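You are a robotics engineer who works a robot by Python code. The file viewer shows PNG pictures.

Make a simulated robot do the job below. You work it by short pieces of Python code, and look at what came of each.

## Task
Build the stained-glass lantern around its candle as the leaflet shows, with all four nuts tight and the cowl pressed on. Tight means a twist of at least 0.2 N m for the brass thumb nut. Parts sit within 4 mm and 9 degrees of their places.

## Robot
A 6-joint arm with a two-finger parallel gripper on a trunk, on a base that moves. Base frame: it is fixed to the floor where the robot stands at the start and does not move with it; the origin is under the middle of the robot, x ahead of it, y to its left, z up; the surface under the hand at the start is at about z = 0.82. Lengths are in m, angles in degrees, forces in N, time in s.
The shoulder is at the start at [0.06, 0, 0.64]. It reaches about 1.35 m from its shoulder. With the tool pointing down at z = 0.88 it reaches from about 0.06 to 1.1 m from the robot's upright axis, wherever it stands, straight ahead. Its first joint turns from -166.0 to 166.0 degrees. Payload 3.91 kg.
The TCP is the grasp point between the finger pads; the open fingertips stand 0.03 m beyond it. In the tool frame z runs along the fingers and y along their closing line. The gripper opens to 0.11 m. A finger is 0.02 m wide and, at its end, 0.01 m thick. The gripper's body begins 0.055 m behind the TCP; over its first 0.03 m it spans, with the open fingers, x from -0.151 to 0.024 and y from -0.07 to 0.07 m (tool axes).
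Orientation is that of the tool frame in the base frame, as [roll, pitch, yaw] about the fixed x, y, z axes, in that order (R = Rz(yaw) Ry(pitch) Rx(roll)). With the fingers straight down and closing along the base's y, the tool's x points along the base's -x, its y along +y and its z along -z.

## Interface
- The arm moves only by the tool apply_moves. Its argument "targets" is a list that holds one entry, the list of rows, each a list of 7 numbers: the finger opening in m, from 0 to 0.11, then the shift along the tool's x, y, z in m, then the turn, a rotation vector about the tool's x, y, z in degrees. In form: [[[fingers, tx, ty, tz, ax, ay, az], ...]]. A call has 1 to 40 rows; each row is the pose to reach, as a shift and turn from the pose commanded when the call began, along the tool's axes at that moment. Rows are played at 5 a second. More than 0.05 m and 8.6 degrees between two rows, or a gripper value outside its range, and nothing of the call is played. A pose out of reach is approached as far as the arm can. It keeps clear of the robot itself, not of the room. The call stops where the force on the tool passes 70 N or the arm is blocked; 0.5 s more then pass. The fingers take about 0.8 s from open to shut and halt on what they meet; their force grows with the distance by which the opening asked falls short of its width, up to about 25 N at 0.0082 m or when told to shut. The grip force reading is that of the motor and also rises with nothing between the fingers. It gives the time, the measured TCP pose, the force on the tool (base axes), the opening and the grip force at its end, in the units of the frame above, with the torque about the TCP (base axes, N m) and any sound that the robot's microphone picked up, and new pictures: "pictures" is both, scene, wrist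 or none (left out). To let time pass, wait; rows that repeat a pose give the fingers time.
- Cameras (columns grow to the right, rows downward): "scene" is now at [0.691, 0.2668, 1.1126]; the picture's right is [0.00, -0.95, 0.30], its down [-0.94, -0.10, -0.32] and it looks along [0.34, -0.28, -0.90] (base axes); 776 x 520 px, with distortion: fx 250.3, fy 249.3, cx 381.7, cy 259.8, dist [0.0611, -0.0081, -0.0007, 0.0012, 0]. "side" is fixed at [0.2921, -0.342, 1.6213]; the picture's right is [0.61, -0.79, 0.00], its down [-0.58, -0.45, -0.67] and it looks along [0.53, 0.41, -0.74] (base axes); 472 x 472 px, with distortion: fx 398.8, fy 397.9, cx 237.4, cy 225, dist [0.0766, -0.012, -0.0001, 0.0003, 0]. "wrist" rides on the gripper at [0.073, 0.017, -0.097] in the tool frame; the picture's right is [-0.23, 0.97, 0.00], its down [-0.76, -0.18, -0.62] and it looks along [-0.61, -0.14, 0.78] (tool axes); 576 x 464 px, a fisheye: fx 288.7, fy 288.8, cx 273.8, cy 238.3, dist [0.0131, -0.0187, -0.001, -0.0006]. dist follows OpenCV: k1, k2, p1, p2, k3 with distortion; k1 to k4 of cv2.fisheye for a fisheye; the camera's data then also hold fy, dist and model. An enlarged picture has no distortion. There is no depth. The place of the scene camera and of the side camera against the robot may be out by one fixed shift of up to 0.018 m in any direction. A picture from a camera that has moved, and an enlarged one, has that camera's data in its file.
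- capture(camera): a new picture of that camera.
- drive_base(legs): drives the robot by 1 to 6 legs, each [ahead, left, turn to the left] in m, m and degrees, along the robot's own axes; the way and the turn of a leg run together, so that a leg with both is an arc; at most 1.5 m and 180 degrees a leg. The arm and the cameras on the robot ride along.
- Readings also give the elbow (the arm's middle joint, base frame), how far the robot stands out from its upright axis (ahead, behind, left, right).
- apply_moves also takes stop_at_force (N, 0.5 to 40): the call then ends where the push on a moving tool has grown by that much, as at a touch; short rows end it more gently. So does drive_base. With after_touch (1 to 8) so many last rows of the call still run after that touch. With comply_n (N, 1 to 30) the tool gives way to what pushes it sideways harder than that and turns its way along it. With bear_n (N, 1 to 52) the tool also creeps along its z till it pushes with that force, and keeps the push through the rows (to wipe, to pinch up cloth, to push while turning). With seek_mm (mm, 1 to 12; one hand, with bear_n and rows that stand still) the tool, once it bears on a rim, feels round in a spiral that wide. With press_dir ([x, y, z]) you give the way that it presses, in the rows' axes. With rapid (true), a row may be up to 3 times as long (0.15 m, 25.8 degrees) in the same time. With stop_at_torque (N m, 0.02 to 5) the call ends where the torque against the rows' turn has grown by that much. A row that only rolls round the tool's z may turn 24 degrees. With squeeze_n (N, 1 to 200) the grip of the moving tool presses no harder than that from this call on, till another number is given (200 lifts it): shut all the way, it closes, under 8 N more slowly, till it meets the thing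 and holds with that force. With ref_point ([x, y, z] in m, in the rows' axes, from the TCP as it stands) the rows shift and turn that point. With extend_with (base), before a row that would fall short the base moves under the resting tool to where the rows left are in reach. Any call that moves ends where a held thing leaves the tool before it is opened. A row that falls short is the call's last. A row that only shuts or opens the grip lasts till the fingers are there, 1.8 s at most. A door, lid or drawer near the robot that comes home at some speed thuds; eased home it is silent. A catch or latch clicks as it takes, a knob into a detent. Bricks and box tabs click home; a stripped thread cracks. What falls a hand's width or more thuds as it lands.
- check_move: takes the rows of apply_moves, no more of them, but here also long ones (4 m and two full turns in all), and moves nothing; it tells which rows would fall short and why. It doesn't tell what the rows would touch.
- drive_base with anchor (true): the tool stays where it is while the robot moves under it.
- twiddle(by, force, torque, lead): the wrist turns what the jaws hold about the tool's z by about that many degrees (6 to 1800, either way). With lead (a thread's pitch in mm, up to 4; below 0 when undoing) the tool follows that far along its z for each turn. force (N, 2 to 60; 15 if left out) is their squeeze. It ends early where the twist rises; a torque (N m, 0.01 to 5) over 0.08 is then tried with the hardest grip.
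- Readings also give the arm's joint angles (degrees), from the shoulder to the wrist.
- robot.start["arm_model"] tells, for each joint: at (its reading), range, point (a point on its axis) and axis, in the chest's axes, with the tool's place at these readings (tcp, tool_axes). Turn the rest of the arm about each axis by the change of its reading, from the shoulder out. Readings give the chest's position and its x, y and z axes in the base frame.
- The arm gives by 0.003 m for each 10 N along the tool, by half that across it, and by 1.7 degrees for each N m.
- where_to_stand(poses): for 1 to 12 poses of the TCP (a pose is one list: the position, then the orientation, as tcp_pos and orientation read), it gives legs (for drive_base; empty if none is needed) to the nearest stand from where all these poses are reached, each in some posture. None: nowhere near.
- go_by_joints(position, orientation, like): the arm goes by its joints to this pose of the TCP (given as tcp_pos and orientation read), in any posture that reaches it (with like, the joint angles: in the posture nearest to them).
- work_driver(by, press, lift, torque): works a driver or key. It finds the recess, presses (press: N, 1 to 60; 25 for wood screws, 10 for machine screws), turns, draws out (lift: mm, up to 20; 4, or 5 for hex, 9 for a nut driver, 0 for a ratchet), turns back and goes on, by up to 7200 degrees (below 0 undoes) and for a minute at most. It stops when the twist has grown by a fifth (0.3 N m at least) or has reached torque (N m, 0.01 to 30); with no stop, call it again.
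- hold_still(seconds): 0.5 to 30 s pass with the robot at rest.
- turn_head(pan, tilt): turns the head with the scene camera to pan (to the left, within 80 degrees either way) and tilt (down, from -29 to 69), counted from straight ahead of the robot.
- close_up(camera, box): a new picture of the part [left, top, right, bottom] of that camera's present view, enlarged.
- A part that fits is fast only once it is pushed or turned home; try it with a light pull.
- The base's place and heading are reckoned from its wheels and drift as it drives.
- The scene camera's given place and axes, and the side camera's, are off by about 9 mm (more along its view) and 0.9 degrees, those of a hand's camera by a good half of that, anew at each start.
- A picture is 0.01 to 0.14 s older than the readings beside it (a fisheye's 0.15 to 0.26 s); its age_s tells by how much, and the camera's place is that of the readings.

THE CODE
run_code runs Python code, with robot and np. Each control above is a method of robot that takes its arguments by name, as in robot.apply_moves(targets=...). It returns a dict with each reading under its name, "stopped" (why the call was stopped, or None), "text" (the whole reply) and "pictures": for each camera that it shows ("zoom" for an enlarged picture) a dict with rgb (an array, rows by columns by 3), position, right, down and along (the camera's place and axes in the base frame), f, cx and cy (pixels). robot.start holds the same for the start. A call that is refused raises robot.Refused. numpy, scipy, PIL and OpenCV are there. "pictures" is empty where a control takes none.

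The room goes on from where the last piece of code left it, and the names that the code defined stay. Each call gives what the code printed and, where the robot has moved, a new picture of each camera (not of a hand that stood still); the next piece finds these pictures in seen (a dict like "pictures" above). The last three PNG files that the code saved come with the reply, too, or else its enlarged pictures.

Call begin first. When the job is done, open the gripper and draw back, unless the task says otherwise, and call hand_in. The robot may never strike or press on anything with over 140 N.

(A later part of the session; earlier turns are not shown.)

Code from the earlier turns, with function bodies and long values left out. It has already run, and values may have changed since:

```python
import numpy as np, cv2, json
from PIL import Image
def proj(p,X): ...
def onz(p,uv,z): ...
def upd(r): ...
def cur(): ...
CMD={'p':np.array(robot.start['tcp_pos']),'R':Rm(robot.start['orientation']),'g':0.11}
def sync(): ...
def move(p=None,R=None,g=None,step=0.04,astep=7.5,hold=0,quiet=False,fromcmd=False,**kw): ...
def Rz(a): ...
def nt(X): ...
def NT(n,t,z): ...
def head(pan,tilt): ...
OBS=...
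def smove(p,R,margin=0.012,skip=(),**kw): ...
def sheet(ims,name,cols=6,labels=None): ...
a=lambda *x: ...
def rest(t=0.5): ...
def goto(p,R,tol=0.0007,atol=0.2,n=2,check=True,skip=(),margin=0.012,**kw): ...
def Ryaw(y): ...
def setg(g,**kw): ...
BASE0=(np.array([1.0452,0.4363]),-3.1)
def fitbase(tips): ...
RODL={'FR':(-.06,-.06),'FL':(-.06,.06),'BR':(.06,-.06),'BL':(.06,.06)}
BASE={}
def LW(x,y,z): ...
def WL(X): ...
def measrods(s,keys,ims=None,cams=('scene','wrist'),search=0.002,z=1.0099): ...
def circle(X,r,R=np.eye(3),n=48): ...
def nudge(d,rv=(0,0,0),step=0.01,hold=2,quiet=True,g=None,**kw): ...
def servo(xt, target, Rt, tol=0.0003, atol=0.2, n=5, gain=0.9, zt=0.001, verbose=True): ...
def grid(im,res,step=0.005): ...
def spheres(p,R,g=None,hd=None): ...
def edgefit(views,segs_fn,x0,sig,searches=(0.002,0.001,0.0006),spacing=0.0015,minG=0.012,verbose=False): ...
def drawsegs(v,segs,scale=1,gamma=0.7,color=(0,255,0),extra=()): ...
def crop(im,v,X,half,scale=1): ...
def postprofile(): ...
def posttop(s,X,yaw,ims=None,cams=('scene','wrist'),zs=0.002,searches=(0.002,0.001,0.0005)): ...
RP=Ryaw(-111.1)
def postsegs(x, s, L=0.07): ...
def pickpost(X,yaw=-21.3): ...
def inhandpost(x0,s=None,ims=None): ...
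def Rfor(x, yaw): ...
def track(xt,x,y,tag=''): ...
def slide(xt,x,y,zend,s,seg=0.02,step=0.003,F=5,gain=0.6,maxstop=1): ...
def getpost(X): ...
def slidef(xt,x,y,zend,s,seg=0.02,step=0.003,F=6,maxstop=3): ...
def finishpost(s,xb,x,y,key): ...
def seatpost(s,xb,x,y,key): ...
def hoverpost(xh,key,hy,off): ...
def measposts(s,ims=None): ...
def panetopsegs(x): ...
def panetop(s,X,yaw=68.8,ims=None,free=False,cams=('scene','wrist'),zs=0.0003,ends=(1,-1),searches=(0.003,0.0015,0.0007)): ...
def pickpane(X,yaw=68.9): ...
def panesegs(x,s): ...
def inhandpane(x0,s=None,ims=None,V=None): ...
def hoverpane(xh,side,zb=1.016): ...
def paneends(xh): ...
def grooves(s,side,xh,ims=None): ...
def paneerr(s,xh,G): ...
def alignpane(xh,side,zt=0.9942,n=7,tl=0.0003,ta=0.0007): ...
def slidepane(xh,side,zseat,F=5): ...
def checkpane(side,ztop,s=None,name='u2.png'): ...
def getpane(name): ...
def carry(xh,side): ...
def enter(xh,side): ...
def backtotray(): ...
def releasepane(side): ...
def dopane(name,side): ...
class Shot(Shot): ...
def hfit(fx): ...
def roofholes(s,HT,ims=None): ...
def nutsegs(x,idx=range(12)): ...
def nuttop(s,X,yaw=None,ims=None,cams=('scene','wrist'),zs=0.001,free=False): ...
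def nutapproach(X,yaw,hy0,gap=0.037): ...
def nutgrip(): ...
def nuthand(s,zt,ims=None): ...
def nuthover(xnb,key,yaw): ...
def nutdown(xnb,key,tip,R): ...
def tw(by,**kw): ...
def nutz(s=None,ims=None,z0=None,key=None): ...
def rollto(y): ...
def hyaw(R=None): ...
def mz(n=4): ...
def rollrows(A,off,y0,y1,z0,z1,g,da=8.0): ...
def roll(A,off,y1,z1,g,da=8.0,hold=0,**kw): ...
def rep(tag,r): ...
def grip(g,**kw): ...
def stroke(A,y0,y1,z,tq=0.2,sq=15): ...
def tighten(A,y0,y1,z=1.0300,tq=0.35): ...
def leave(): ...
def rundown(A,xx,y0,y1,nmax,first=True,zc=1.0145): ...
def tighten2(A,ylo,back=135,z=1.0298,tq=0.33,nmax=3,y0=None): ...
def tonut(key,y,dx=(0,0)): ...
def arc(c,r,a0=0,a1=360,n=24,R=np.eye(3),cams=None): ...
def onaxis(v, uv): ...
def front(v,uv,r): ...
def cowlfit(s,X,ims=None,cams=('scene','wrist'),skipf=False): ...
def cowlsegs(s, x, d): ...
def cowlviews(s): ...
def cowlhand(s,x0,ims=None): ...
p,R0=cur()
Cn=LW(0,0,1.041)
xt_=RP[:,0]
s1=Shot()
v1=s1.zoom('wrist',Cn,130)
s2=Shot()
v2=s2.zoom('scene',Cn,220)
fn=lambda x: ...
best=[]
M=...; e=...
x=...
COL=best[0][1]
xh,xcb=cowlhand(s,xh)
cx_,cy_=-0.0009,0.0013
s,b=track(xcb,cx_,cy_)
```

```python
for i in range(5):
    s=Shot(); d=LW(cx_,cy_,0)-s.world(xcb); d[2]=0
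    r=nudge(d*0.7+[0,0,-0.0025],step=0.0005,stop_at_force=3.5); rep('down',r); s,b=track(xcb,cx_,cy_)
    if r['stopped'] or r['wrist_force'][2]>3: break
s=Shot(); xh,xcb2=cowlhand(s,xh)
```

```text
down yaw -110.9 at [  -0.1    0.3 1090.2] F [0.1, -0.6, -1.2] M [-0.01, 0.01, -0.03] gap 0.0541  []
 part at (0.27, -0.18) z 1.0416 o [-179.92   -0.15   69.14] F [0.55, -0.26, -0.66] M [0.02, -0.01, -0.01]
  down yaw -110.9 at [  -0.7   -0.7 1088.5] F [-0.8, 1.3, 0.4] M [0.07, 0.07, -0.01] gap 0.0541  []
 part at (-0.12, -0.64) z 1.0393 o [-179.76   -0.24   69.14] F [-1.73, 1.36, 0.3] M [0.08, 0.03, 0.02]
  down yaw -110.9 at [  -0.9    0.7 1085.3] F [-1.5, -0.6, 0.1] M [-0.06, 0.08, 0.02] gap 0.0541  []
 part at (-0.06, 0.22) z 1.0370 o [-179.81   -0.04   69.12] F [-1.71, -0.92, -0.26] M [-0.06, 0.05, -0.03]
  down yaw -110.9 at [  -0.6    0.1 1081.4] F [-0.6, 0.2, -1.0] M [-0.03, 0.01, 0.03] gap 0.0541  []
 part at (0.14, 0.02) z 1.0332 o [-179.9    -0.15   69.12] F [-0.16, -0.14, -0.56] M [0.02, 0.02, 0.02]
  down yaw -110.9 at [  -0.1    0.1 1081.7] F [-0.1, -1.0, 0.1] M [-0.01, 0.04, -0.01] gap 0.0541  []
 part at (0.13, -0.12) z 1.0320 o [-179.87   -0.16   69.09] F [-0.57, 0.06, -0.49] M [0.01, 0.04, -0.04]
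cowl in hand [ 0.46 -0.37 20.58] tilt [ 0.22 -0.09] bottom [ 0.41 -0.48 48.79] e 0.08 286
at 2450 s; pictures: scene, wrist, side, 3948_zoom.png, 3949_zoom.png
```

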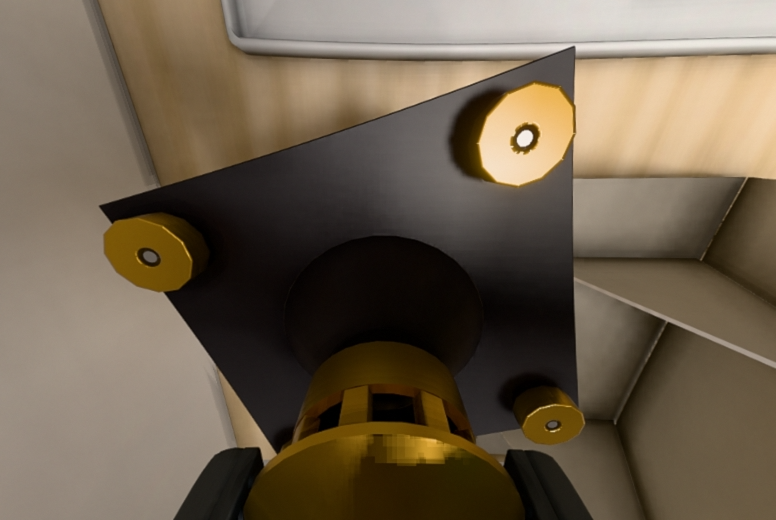

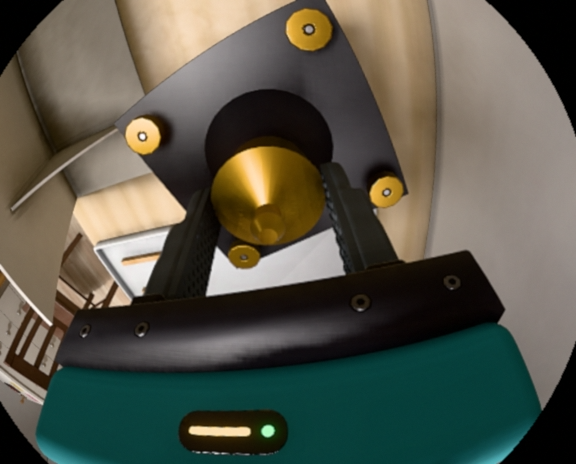

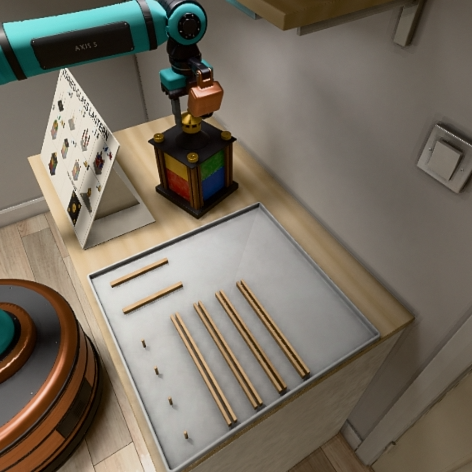

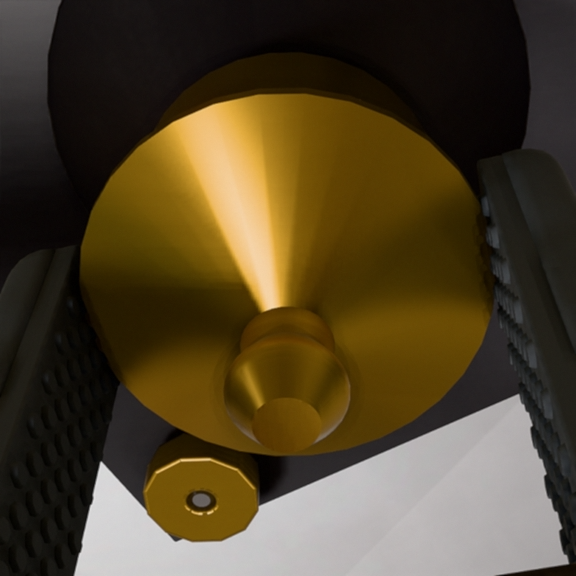

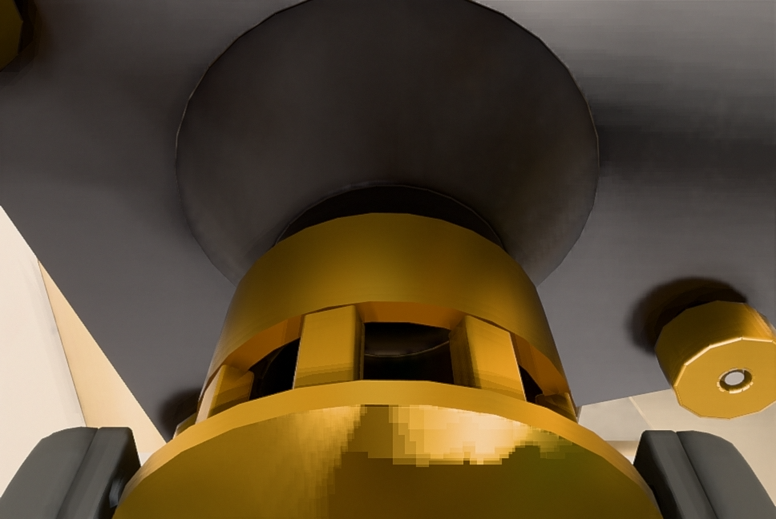

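```python
def extra(r): return [l for l in r['text'].split('\n') if l.split(':')[0] not in('clock','tcp_pos','orientation','wrist_force','mean force','moment','finger_gap','grasp_force','joint angles','elbow','robot x, y, heading','stands out','chest position','chest axes','head pan, tilt') and not l.startswith('joints allow')]
def pushlog(n,dz=0.001,fmax=10,xb=None):
    for i in range(n):
        r=upd(robot.apply_moves(targets=[[[CMD['g'],0,0,dz/2,0,0,0]]+[[CMD['g'],0,0,dz,0,0,0]]*3]))
        p,R=cur(); print(i,'bottom',(WL(p+R@(xcb if xb is None else xb))*1000).round(1),'F',r.get('mean force',r['wrist_force']),'M',r['moment'],r['finger_gap'],extra(r))
        if abs(r.get('mean force',r['wrist_force'])[2])>fmax or r['stopped']: break
    return r
r=pushlog(12,fmax=10)
s=Shot(); xh,xcb2=cowlhand(s,xh); print(WL(s.world(xcb2))*1000)
```

```text
0 bottom [  -0.3    0.3 1031.8] F [-0.54, 0.62, -1.15] M [0.04, -0.01, 0.0] 0.0541 []
1 bottom [  -0.3    1.  1029.7] F [-0.37, -0.44, -0.59] M [-0.01, 0.02, 0.03] 0.0541 []
2 bottom [  -0.3    0.7 1029.6] F [-3.25, 0.99, -0.29] M [0.04, 0.11, -0.05] 0.0541 []
3 bottom [  -0.7    0.5 1029.1] F [-1.84, 1.08, 0.26] M [0.03, 0.05, 0.0] 0.0541 []
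4 bottom [  -0.8    0.6 1029. ] F [-0.26, 1.13, 2.42] M [0.02, -0.03, 0.04] 0.0541 []
5 bottom [  -0.8    0.5 1029. ] F [-0.52, -0.99, 5.88] M [-0.04, 0.02, -0.01] 0.0541 []
6 bottom [  -0.7    0.5 1029. ] F [-3.87, -0.71, 7.18] M [-0.02, -0.02, -0.01] 0.0541 []
7 bottom [  -0.8    0.6 1029. ] F [-0.55, -1.7, 10.07] M [0.0, 0.01, -0.02] 0.0541 []
cowl in hand [ 0.45 -0.37 20.57] tilt [ 0.26 -0.1 ] bottom [ 0.4  -0.5  48.78] e 0.09 286
[  -0.7362    0.7421 1028.0658]
at 2458 s; pictures: scene, wrist, side, 3962_zoom.png, 3963_zoom.png
```

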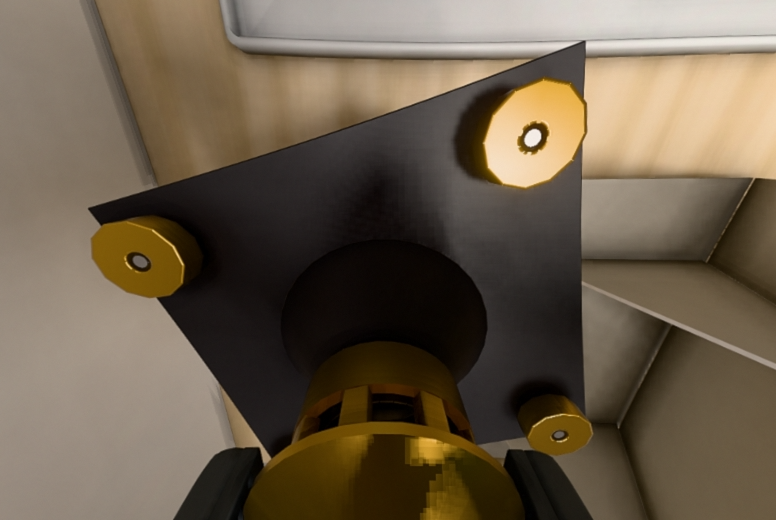

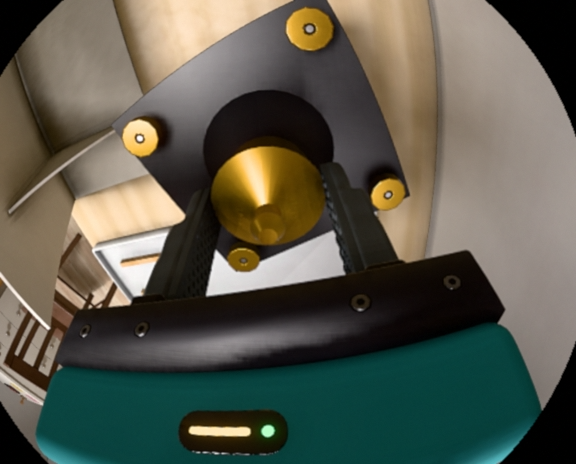

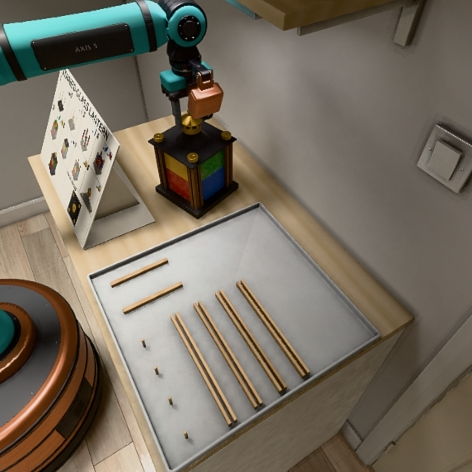

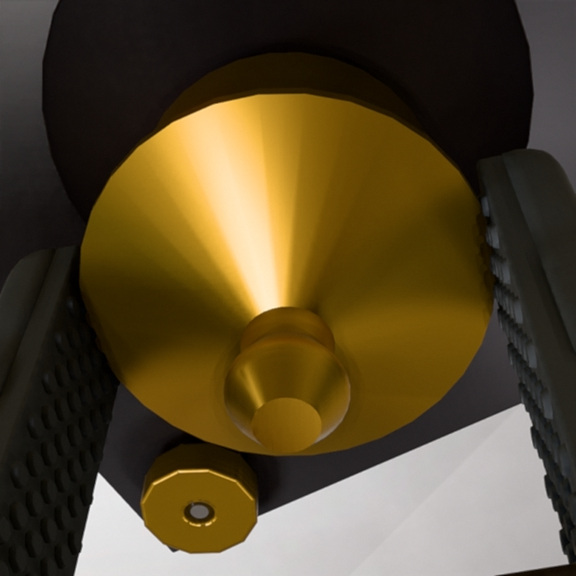

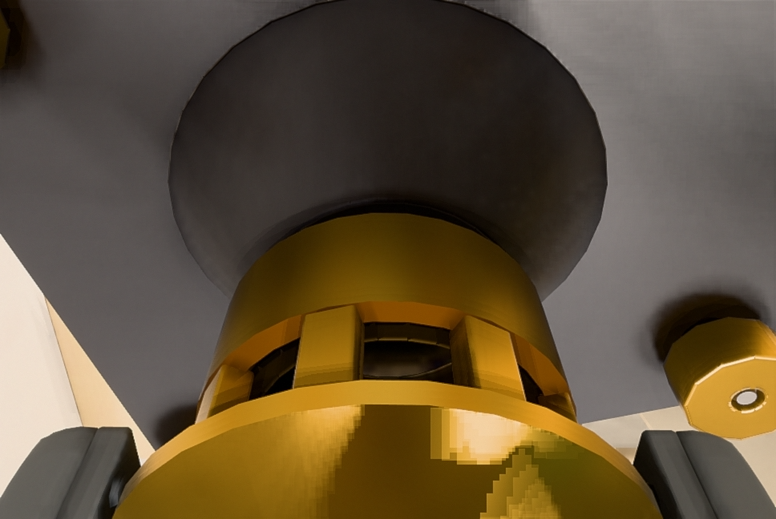

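```python
r=pushlog(14,fmax=29)
s=Shot(); xh,xcb2=cowlhand(s,xh); print(WL(s.world(xcb2))*1000)
```

```text
0 bottom [  -0.6    0.5 1029. ] F [0.18, -2.83, 13.21] M [0.0, 0.07, 0.0] 0.0541 ['heard: snap']
1 bottom [  -0.6    0.5 1029. ] F [0.23, -2.17, 12.91] M [0.0, 0.05, -0.01] 0.0541 []
2 bottom [  -0.6    0.6 1028.9] F [0.69, -2.16, 17.09] M [-0.04, 0.04, -0.01] 0.0541 []
3 bottom [  -0.6    0.5 1028.9] F [0.56, -0.89, 17.57] M [0.01, -0.04, 0.02] 0.0541 []
4 bottom [   0.4   -0.2 1026.5] F [1.28, 0.2, 19.74] M [0.01, -0.04, -0.06] 0.0542 []
5 bottom [   0.4   -0.3 1026.2] F [0.26, -2.01, 19.49] M [-0.01, -0.03, -0.03] 0.0541 []
6 bottom [   0.1    0.9 1025.4] F [0.0, -1.98, 19.55] M [-0.04, 0.01, -0.03] 0.0541 []
7 bottom [  -0.8    0.4 1024. ] F [-0.18, -1.62, 19.81] M [-0.01, -0.04, -0.05] 0.0542 []
8 bottom [  -1.4    1.4 1023.9] F [0.13, -1.19, 19.74] M [-0.02, -0.04, -0.02] 0.0542 []
9 bottom [  -1.4    1.5 1023.8] F [0.48, -0.64, 19.18] M [-0.03, -0.03, -0.06] 0.0541 []
10 bottom [  -0.6    1.6 1021.8] F [0.52, 0.11, 19.58] M [0.01, -0.03, -0.08] 0.0541 []
11 bottom [  -0.7    1.7 1021.3] F [0.75, 0.05, 19.61] M [0.0, -0.01, -0.1] 0.0541 []
12 bottom [  -1.1    2.1 1019.1] F [0.44, 0.12, 20.03] M [-0.02, -0.03, -0.08] 0.0542 []
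13 bottom [  -0.9    1.5 1017.3] F [1.32, 0.0, 19.26] M [0.0, -0.04, -0.06] 0.0542 []
cowl in hand [-0.03 -0.51 20.65] tilt [ 0.49 -2.65] bottom [-1.34 -0.76 48.83] e 0.16 132
[  -1.5752   -0.4912 1017.2455]
at 2471 s; pictures: scene, wrist, side, 3982_zoom.png, 3983_zoom.png
```

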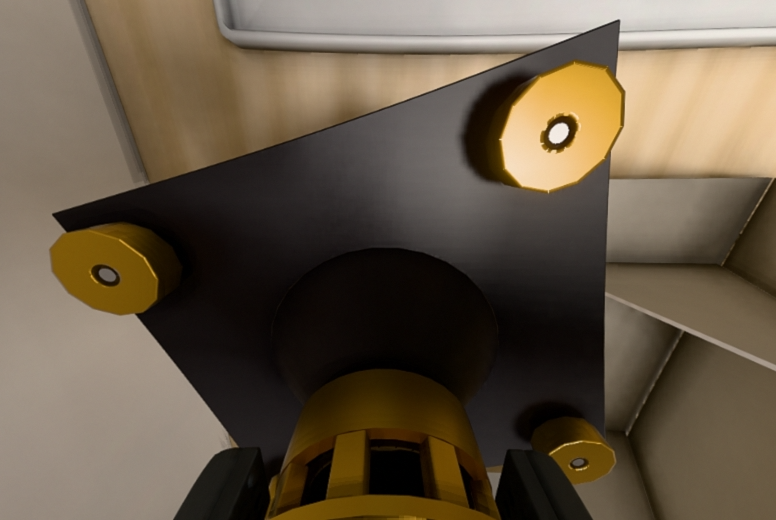

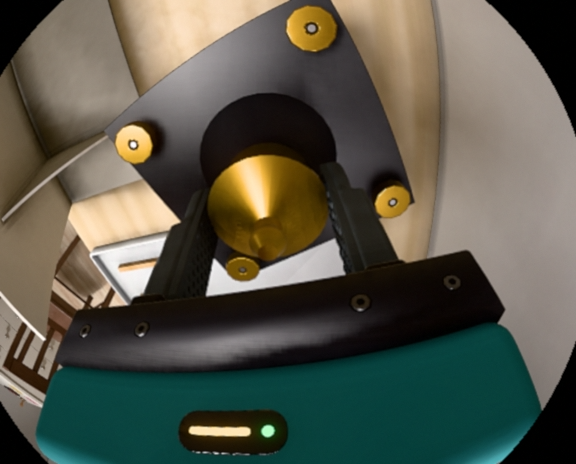

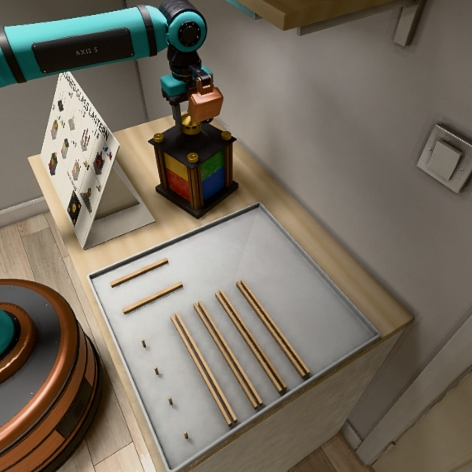

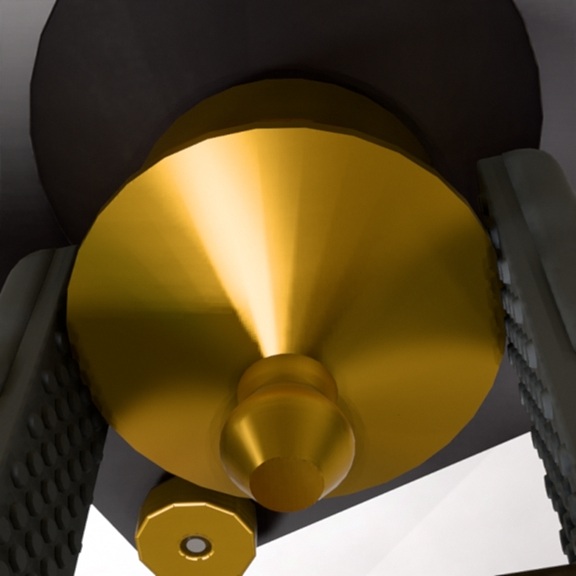

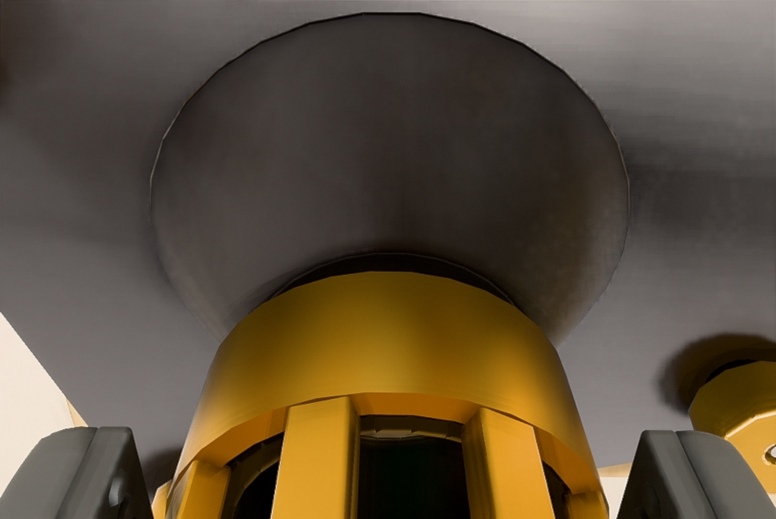

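```python
for i in range(16):
    r=upd(robot.apply_moves(targets=[[[0,0,0,-0.00035,0,0,0]]+[[0,0,0,-0.0007,0,0,0]]*3])); f=r['mean force'][2]
    print(i,r['tcp_pos'],r['mean force'],extra(r))
    if f<-2.8: break
s=Shot(); x1=xh.copy(); x1[:5]=[0.0003,-0.0004,s.tool(LW(cx_,cy_,1.0563))[2],0,0]; ims=[]; xh2,b2=cowlhand(s,x1,ims); print(WL(s.world(b2))*1000); sheet(ims,'s.png')
```

```text
0 [0.8886, 0.2615, 1.0658] [1.68, 0.1, 19.53] []
1 [0.8886, 0.2615, 1.0658] [-1.07, -0.12, 16.65] []
2 [0.8887, 0.2615, 1.0658] [-5.13, -0.6, 14.51] []
3 [0.8886, 0.2615, 1.0658] [-1.48, -1.06, 12.33] []
4 [0.8887, 0.2615, 1.0658] [-4.43, -0.71, 10.1] []
5 [0.8887, 0.2615, 1.0658] [-1.83, 0.32, 9.86] []
6 [0.8887, 0.2615, 1.0658] [-2.5, 0.94, 7.01] []
7 [0.8887, 0.2615, 1.0658] [-3.08, 0.16, 5.09] []
8 [0.8887, 0.2615, 1.0658] [-1.88, -0.63, 5.11] []
9 [0.8883, 0.2616, 1.0662] [-2.82, 1.55, 3.79] []
10 [0.8883, 0.2616, 1.0662] [-6.02, 3.24, 0.47] []
11 [0.8883, 0.2616, 1.0662] [-5.11, 3.42, -0.15] []
12 [0.8883, 0.2617, 1.0662] [-4.31, -0.22, -1.43] []
13 [0.8882, 0.2617, 1.0662] [-1.64, 1.18, -1.99] []
14 [0.8883, 0.2616, 1.0662] [-5.5, 1.07, -5.06] []
cowl in hand [ 0.36 -0.47 10.46] tilt [ 0.09 -0.2 ] bottom [ 0.26 -0.51 38.67] e 0.05 218
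[  -1.2812    1.1185 1027.8634]
at 2485 s; pictures: scene, wrist, side, s.png
```

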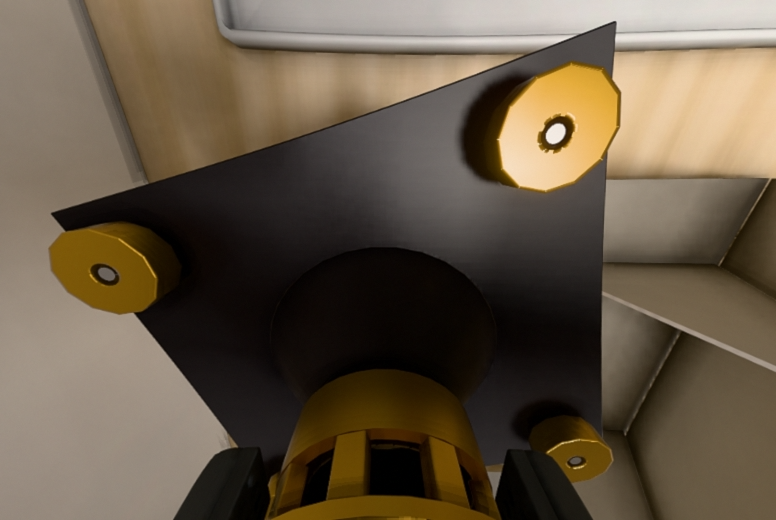

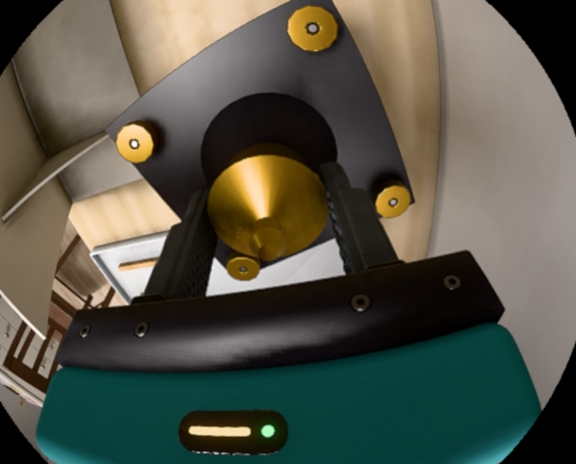

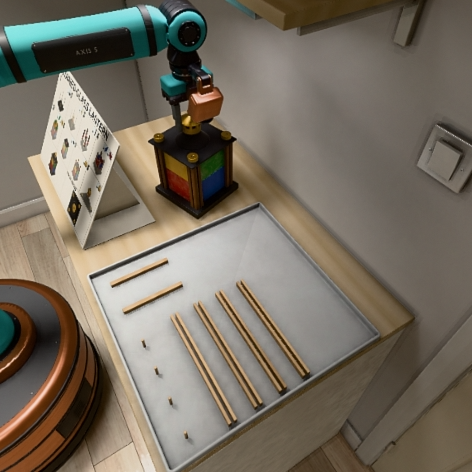

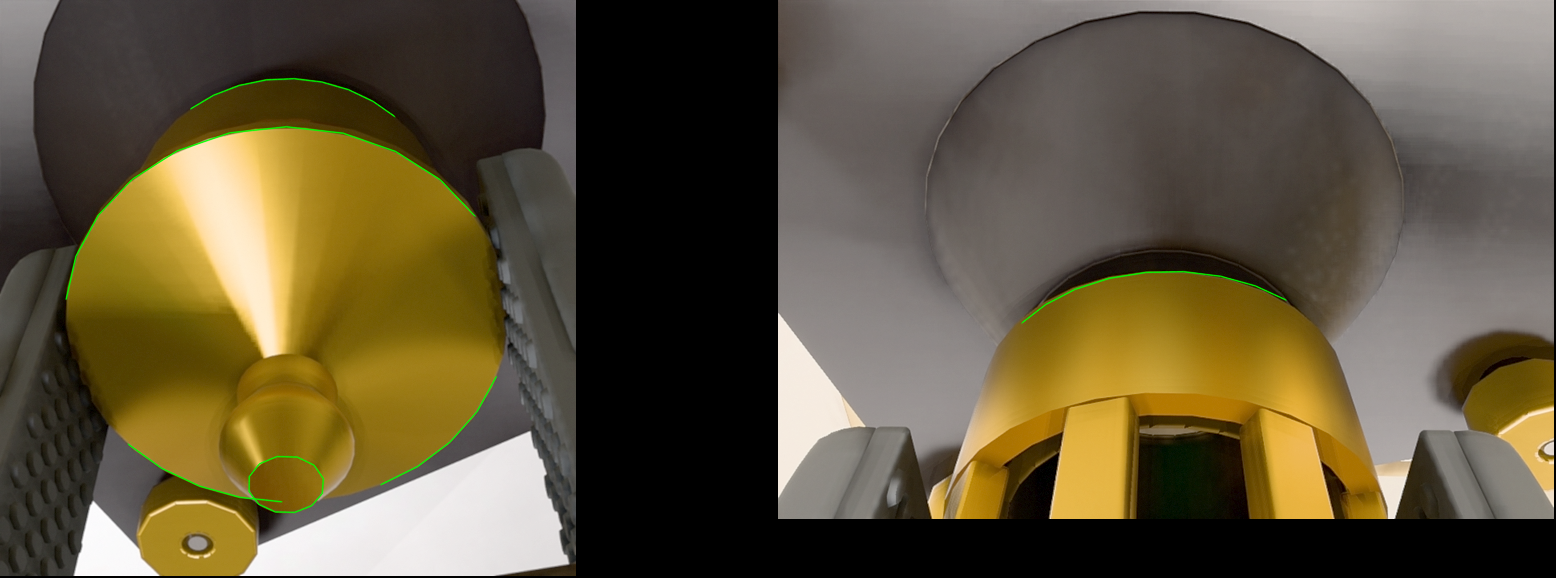

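```python
r=upd(robot.apply_moves(targets=[[[0,0,0,0.0008,0,0,0]]+[[0,0,0,0.0017,0,0,0]]*3])); print(r['mean force'],extra(r))
r=setg(0.085); print(extra(r)); sync()
r=nudge([0,0,0.04],step=0.006,stop_at_force=4,quiet=False)
p,R=cur(); r=move(p-0.16*RP[:,0],RP,step=0.02,stop_at_force=5,hold=2)
print(BASE,BASE0, nt(np.r_[BASE0['c'][:2],0]) if isinstance(BASE0,dict) else BASE0)
```

```text
[-5.81, 2.55, -2.94] []
t 2487.7 p [0.8882, 0.2613, 1.066] o [179.9, -0.2, 69.2] F [-0.4, 0.3, -0.6] M [0.01, 0.03, -0.01] gap 0.0852 gf 0.1   {'mean force': [-0.41, 0.18, 0.24]}
[]
t 2490.0 p [0.8892, 0.2614, 1.1075] o [179.9, -0.2, 69.2] F [0.4, -0.4, -0.5] M [0.02, -0.01, 0.03] gap 0.0852 gf 0.1   {'mean force': [0.04, -0.32, 0.92]}
t 2497.4 p [0.8305, 0.1127, 1.1078] o [179.9, 0.1, 68.8] F [0.2, 0.2, -0.3] M [0.06, 0.01, 0.0] gap 0.0852 gf 0.1   {'mean force': [-0.06, -0.25, -0.23]}
{'c': array([0.8894, 0.2607]), 'yaw': -2.93} (array([1.0452, 0.4363]), -3.1) (array([1.0452, 0.4363]), -3.1)
at 2497 s; pictures: scene, wrist, side
```

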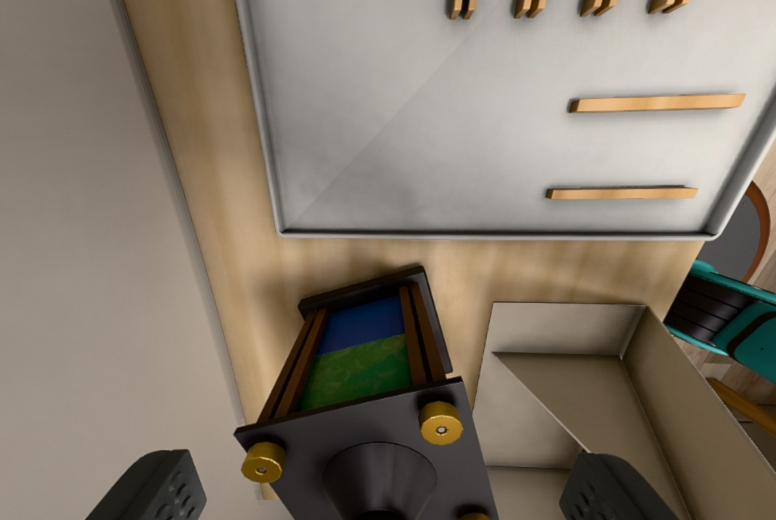

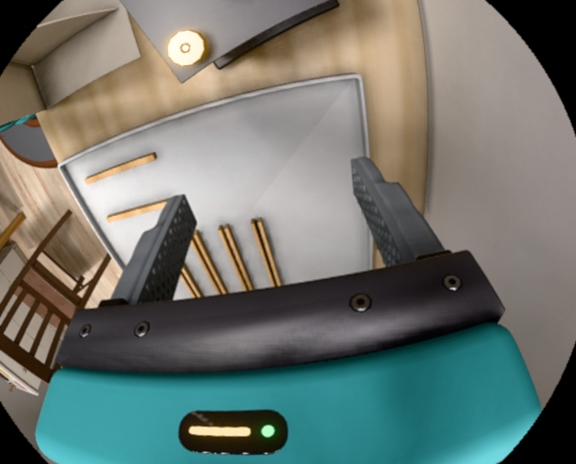

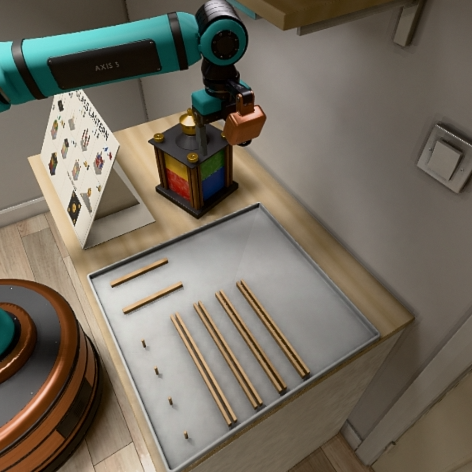

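```python
OBS['cowl']=([0.727-0.03,0.575-0.03,0.8],[0.727+0.03,0.575+0.03,1.085])
RV=Ryaw(-137.93); DG=RV[:,0].copy(); print(DG)
head(0,22)
p,R=cur(); C0=LW(0,0,0)
smove(np.r_[(C0-0.17*DG)[:2],1.10],RV,g=0.11,quiet=True)
goto(np.r_[(C0-0.085*DG)[:2],1.10],RV,n=1,step=0.02)
s=Shot()
def nutposes(s,ims=None,B=None):
    o={}
    for k in RODL:
        X=LW(*RODL[k],1.0105)
        try:
            x,e,n=nuttop(s,X,None,ims,zs=0.0003); o[k]=x; print(k,(WL(x[:3])*1000).round(2),'yaw rel %.1f'%((x[3]-BASE['yaw'])%30),'e %.2f'%e,n)
        except Exception as ex: print(k,ex)
    return o
ims=[]; NP0=nutposes(s,ims); sheet(ims[:4],'s.png'); sheet(ims[4:],'s2.png')
for nm,L in(('FRc',(-0.076,-0.076)),('BRc',(0.076,-0.076)),('FLc',(-0.076,0.076))): print(nm,proj(s.s,LW(*L,0.9962)),proj(s.w,LW(*L,0.9962)))
```

```text
[0.7423 0.67   0.    ]
t 2502.0 p [0.8271, 0.204, 1.0996] o [-179.9, -0.3, 42.0] F [-0.3, 0.3, 0.6] M [-0.02, -0.01, 0.01] gap 0.1098 gf 0.0   {'mean force': [0.37, 0.45, 0.17]}
FR [ -60.09  -59.68 1010.33] yaw rel 1.5 e 0.07 141
FL [ -59.65   60.45 1010.02] yaw rel 7.4 e 0.11 135
BR [  59.16  -60.19 1010.32] yaw rel 22.2 e 0.11 68
BL [  60.    60.  1010.5] yaw rel 2.9 e inf 0
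FRc [386.3987 268.5077] [276.8113 170.7784]
BRc [211.3324 423.62  ] [397.6716  11.4519]
FLc [555.2766 426.2316] [104.3271  83.1196]
at 2503 s; pictures: scene, wrist, side, s.png, s2.png
```

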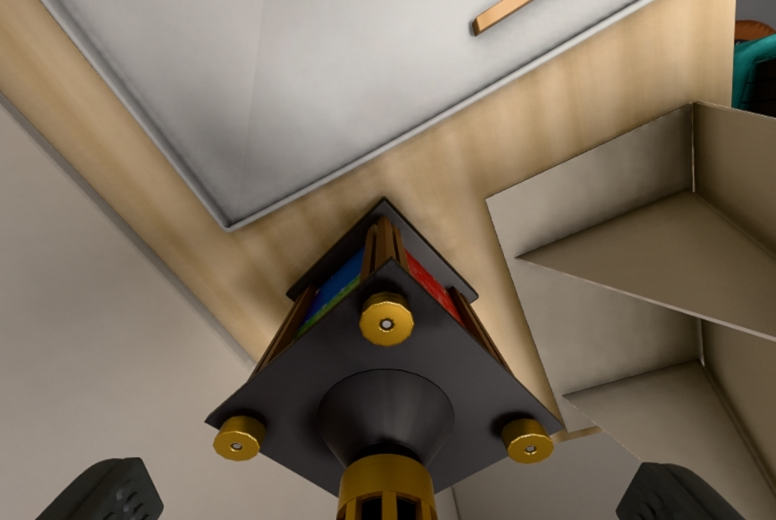

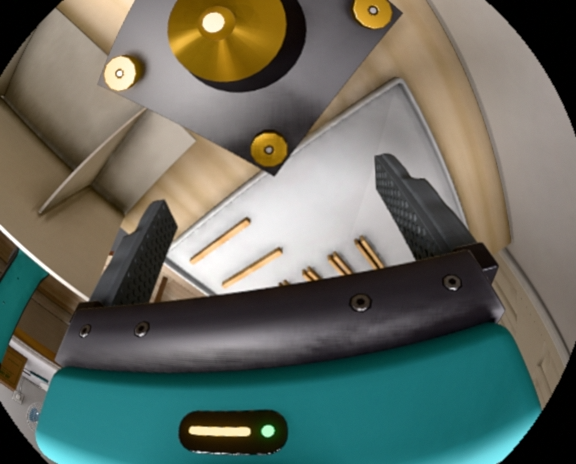

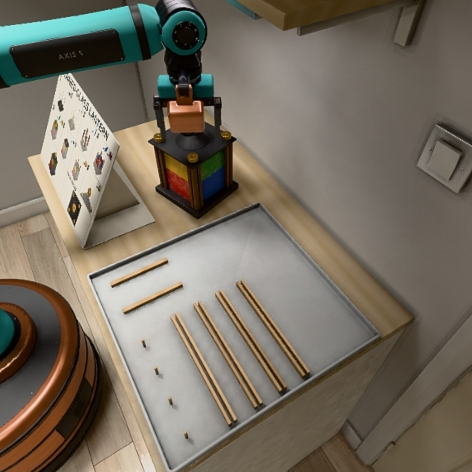

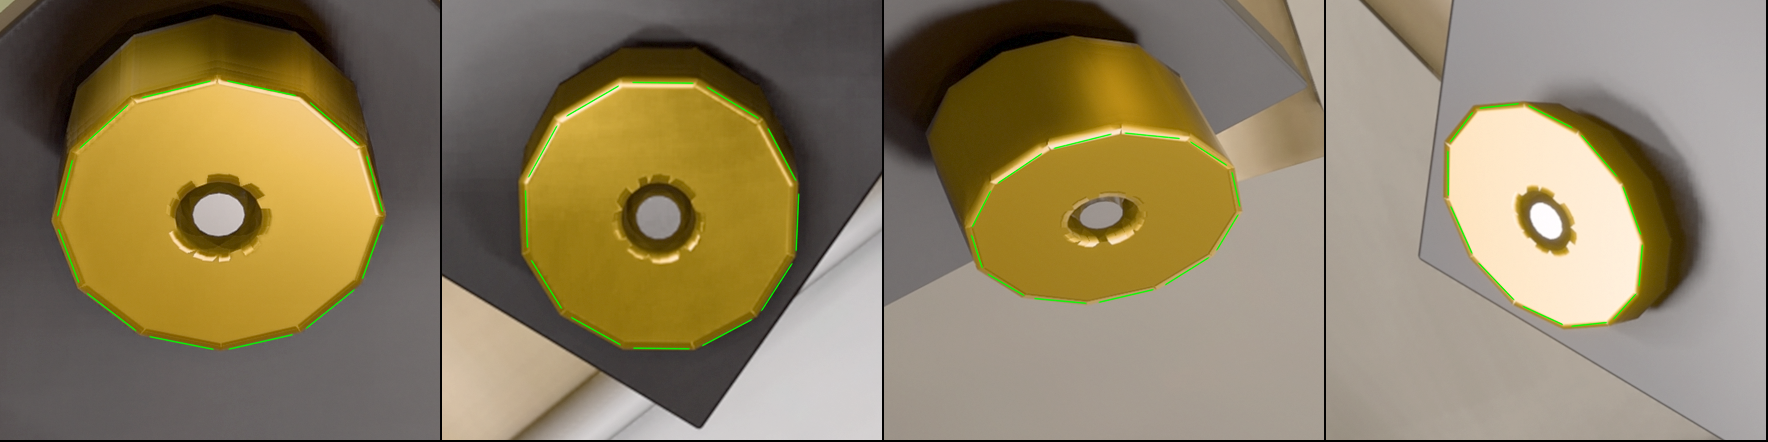

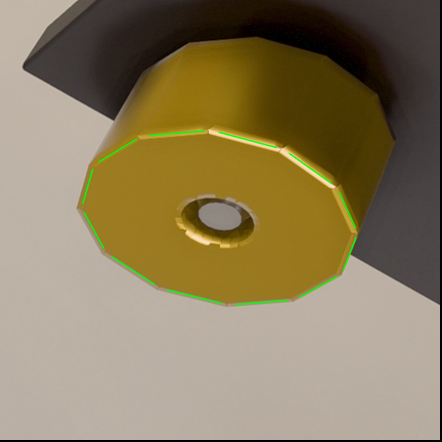

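```python
print(WL(onz(s.w,(274,175),0.9962))*1000, WL(onz(s.s,(205,421),0.9962))*1000, WL(onz(s.s,(563,431),0.9962))*1000)
def sq(c,yaw,h,z,sides='FR',f=0.9):
    Q=Rz(yaw); P=lambda a,b: np.r_[c[:2],z]+Q@[a,b,0]; S=[]
    if 'F' in sides: S.append((P(-h,-h*f),P(-h,h*f)))
    if 'R' in sides: S.append((P(-h*f,-h),P(h*f,-h)))
    if 'B' in sides: S.append((P(h,-h*f),P(h,h*f)))
    if 'L' in sides: S.append((P(-h*f,h),P(h*f,h)))
    return S
vw_=s.zoom('wrist',LW(-0.03,-0.03,0.9962),330)
vs_=s.zoom('scene',LW(-0.06,-0.06,0.86),260)
fn=lambda x: sq(x[:2],x[2],x[3],0.9962)
x,e,M,r_=edgefit([vw_],fn,np.r_[LW(-0.0009,0.0013,0)[:2],BASE['yaw'],0.078],[.0002,.0002,1,.003],(0.003,0.0015,0.0007)); print(x,e*1000,len(M)); RH=x[3]
fb=lambda x: sq(x[:2],x[2],0.0825,0.84)
xb_,e,M,r_=edgefit([vs_],fb,np.r_[BASE['c'],BASE['yaw']],[.003,.003,2],(0.002,0.001,0.0007)); print(xb_,e*1000,len(M))
sheet([drawsegs(vw_,fn(x)),drawsegs(vs_,fb(xb_))],'s.png')
```

```text
[-80.2263 -76.1148 996.2   ] [ 76.5502 -80.0376 996.2   ] [-77.1749  82.7919 996.2   ]
[ 0.8887  0.2619 -3.5149  0.0799] 0.1806756348697169 189
[ 0.8895  0.2609 -2.9292] 0.061292434808003546 162
at 2503 s; pictures: s.png
```

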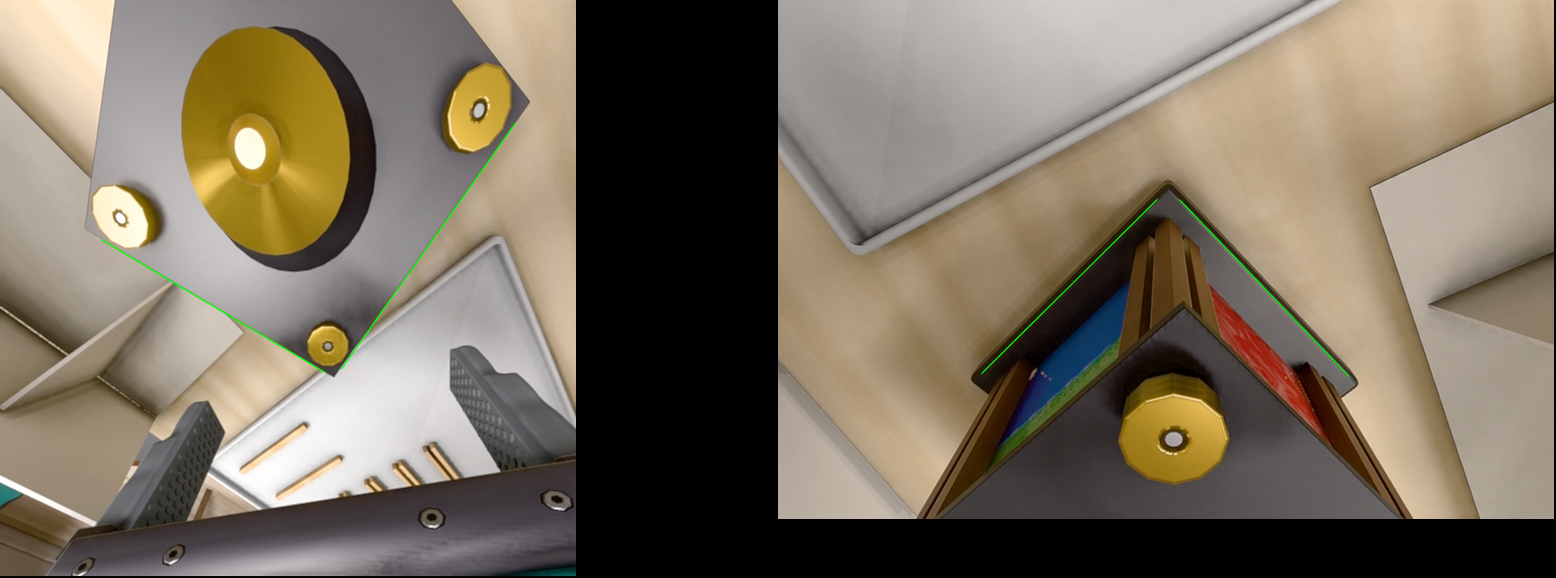

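```python
head(0,10)
goto(np.r_[(C0-0.095*DG)[:2],1.06],RV,n=1,step=0.02,margin=0.005,skip=('rods',))
r=move(np.r_[(C0-0.095*DG)[:2],1.015],RV,step=0.005,stop_at_force=3,hold=1); assert not r['stopped']
def basefit(s,c,yaw,save_=True,srch=(0.003,0.0012,0.0007)):
    cc=np.r_[c[:2],0]; v=s.zoom('scene',cc+Rz(yaw)@[-0.06,-0.06,0.84],300)
    fb=lambda x: sq(x[:2],x[2],0.0825,0.84)
    x,e,M,r_=edgefit([v],fb,np.r_[c[:2],yaw],[.004,.004,3],srch); 
    if save_: Image.fromarray(drawsegs(v,fb(x))).save('b.png')
    return x,e*1000,len(M)
s=Shot(); print(basefit(s,BASE['c'],BASE['yaw']))
```

```text
t 2505.5 p [0.8195, 0.1973, 1.0597] o [179.8, 0.1, 42.0] F [0.0, 0.0, 0.4] M [0.01, 0.02, 0.03] gap 0.1098 gf 0.0   {'mean force': [0.41, 0.0, -0.17]}
t 2508.2 p [0.8179, 0.1969, 1.0159] o [179.8, 0.1, 42.0] F [0.2, -0.3, 0.2] M [0.0, 0.03, -0.01] gap 0.1098 gf 0.1   {}
(array([ 0.8895,  0.2629, -2.9598]), np.float64(0.09799268751610646), 197)
at 2509 s; pictures: scene, wrist, side, b.png
```

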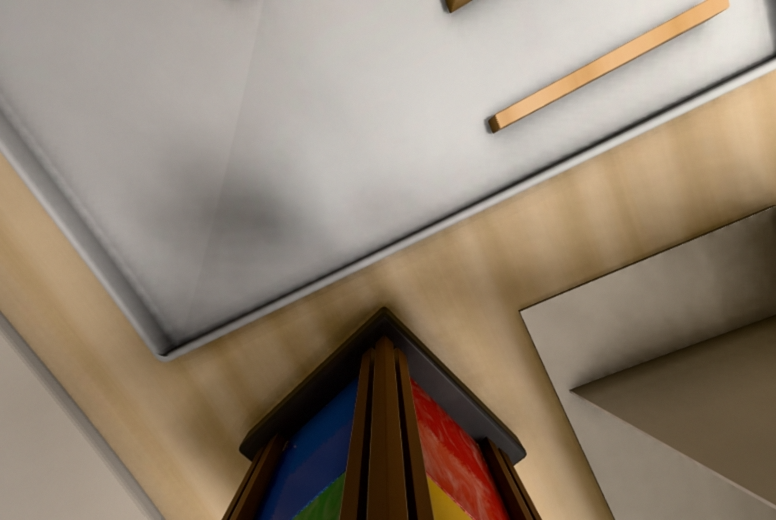

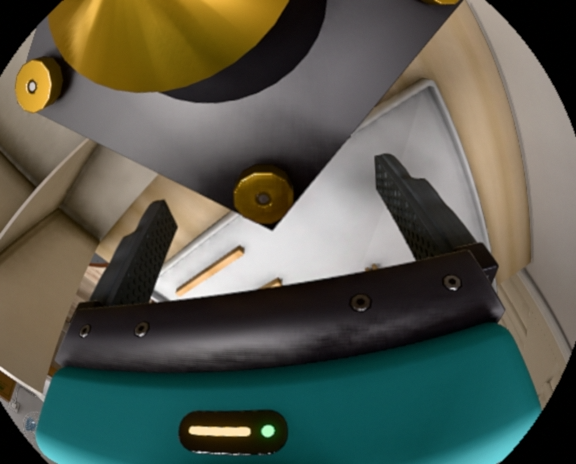

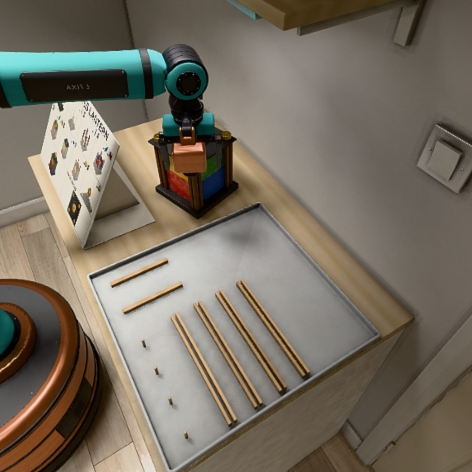

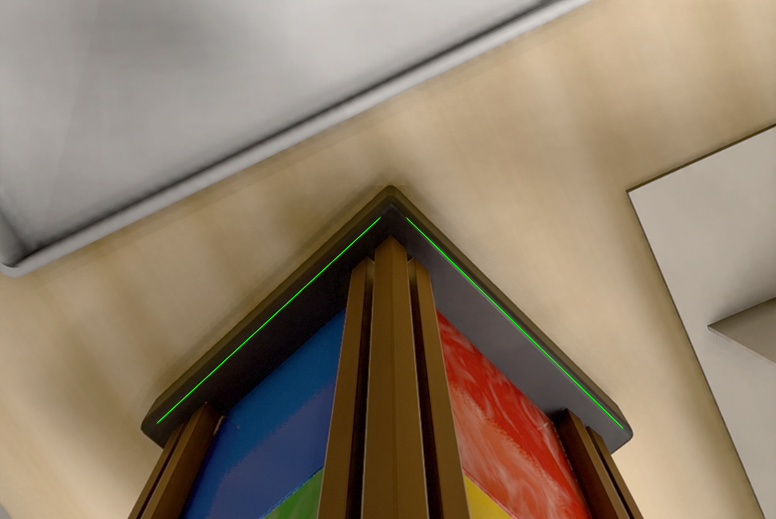

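```python
r=nudge(DG*0.036,step=0.0015,stop_at_force=3,quiet=False); p,R=cur(); print('dist',(C0-p)@DG,(C0-p)@RV[:,1])
PD=np.r_[BASE0[0]-BASE['c'],0]; PD/=np.linalg.norm(PD); print(PD)
s=Shot(); b0=basefit(s,[0.8895,0.2629],-2.96)[0]; pa=cur()[0].copy(); print(b0)
for i in range(7):
    d=RV.T@PD*0.0015
    r=upd(robot.apply_moves(targets=[[[0.11,*(d/2),0,0,0]]+[[0.11,*d,0,0,0]]*3])); F=np.array(r['mean force'])
    s=Shot(); b,e,n=basefit(s,b0[:2]+(cur()[0]-pa)[:2]*0.6,b0[2])
    print(i,'hand',((cur()[0]-pa)*1000).round(1),'base',((b[:2]-b0[:2])*1000).round(1),round(b[2],2),'F',F,'M',r['moment'],r['finger_gap'],extra(r))
    if np.linalg.norm(F)>22: break
```

```text
t 2513.2 p [0.8386, 0.2135, 1.0149] o [179.8, 0.1, 42.1] F [0.7, -0.4, -0.4] M [0.02, 0.01, 0.01] gap 0.1098 gf 0.1 STOP: stopped in row 20: the force on the tool changed by as much as was asked; the commanded pose now lies on the row's line, as far along as the tool got {}
dist 0.06933599509873153 -0.0009998918284850403
[0.6637 0.748  0.    ]
[ 0.8897  0.2634 -3.022 ]
0 hand [0.1 0.3 0.2] base [-0.3 -0. ] -2.93 F [-2.29 -0.45 -0.31] M [-0.03, 0.07, 0.18] 0.1098 []
1 hand [1.5 1.2 0.7] base [ 0.4 -0.1] -2.94 F [-2.27 -1.27 -0.08] M [-0.03, 0.05, 0.13] 0.1098 []
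2 hand [1.7 1.3 0.7] base [ 0.4 -0.1] -2.98 F [-6.69 -4.36  0.53] M [-0.09, 0.13, 0.08] 0.1098 []
3 hand [1.7 1.3 0.8] base [ 0.4 -0.1] -3.01 F [-7.86 -5.13  1.17] M [-0.08, 0.14, 0.1] 0.1098 []
4 hand [1.9 1.4 0.8] base [ 0.3 -0. ] -2.99 F [-12.58  -8.6    0.83] M [-0.2, 0.24, 0.16] 0.1098 []
5 hand [1.7 1.7 1.5] base [0.1 0.1] -2.99 F [-16.26 -12.38   1.18] M [-0.28, 0.35, 0.18] 0.1098 []
6 hand [2.7 1.6 2.5] base [0.4 0.2] -3.27 F [-17.11 -14.47   2.61] M [-0.29, 0.33, 0.04] 0.1098 []
at 2524 s; pictures: scene, wrist, side, b.png
```

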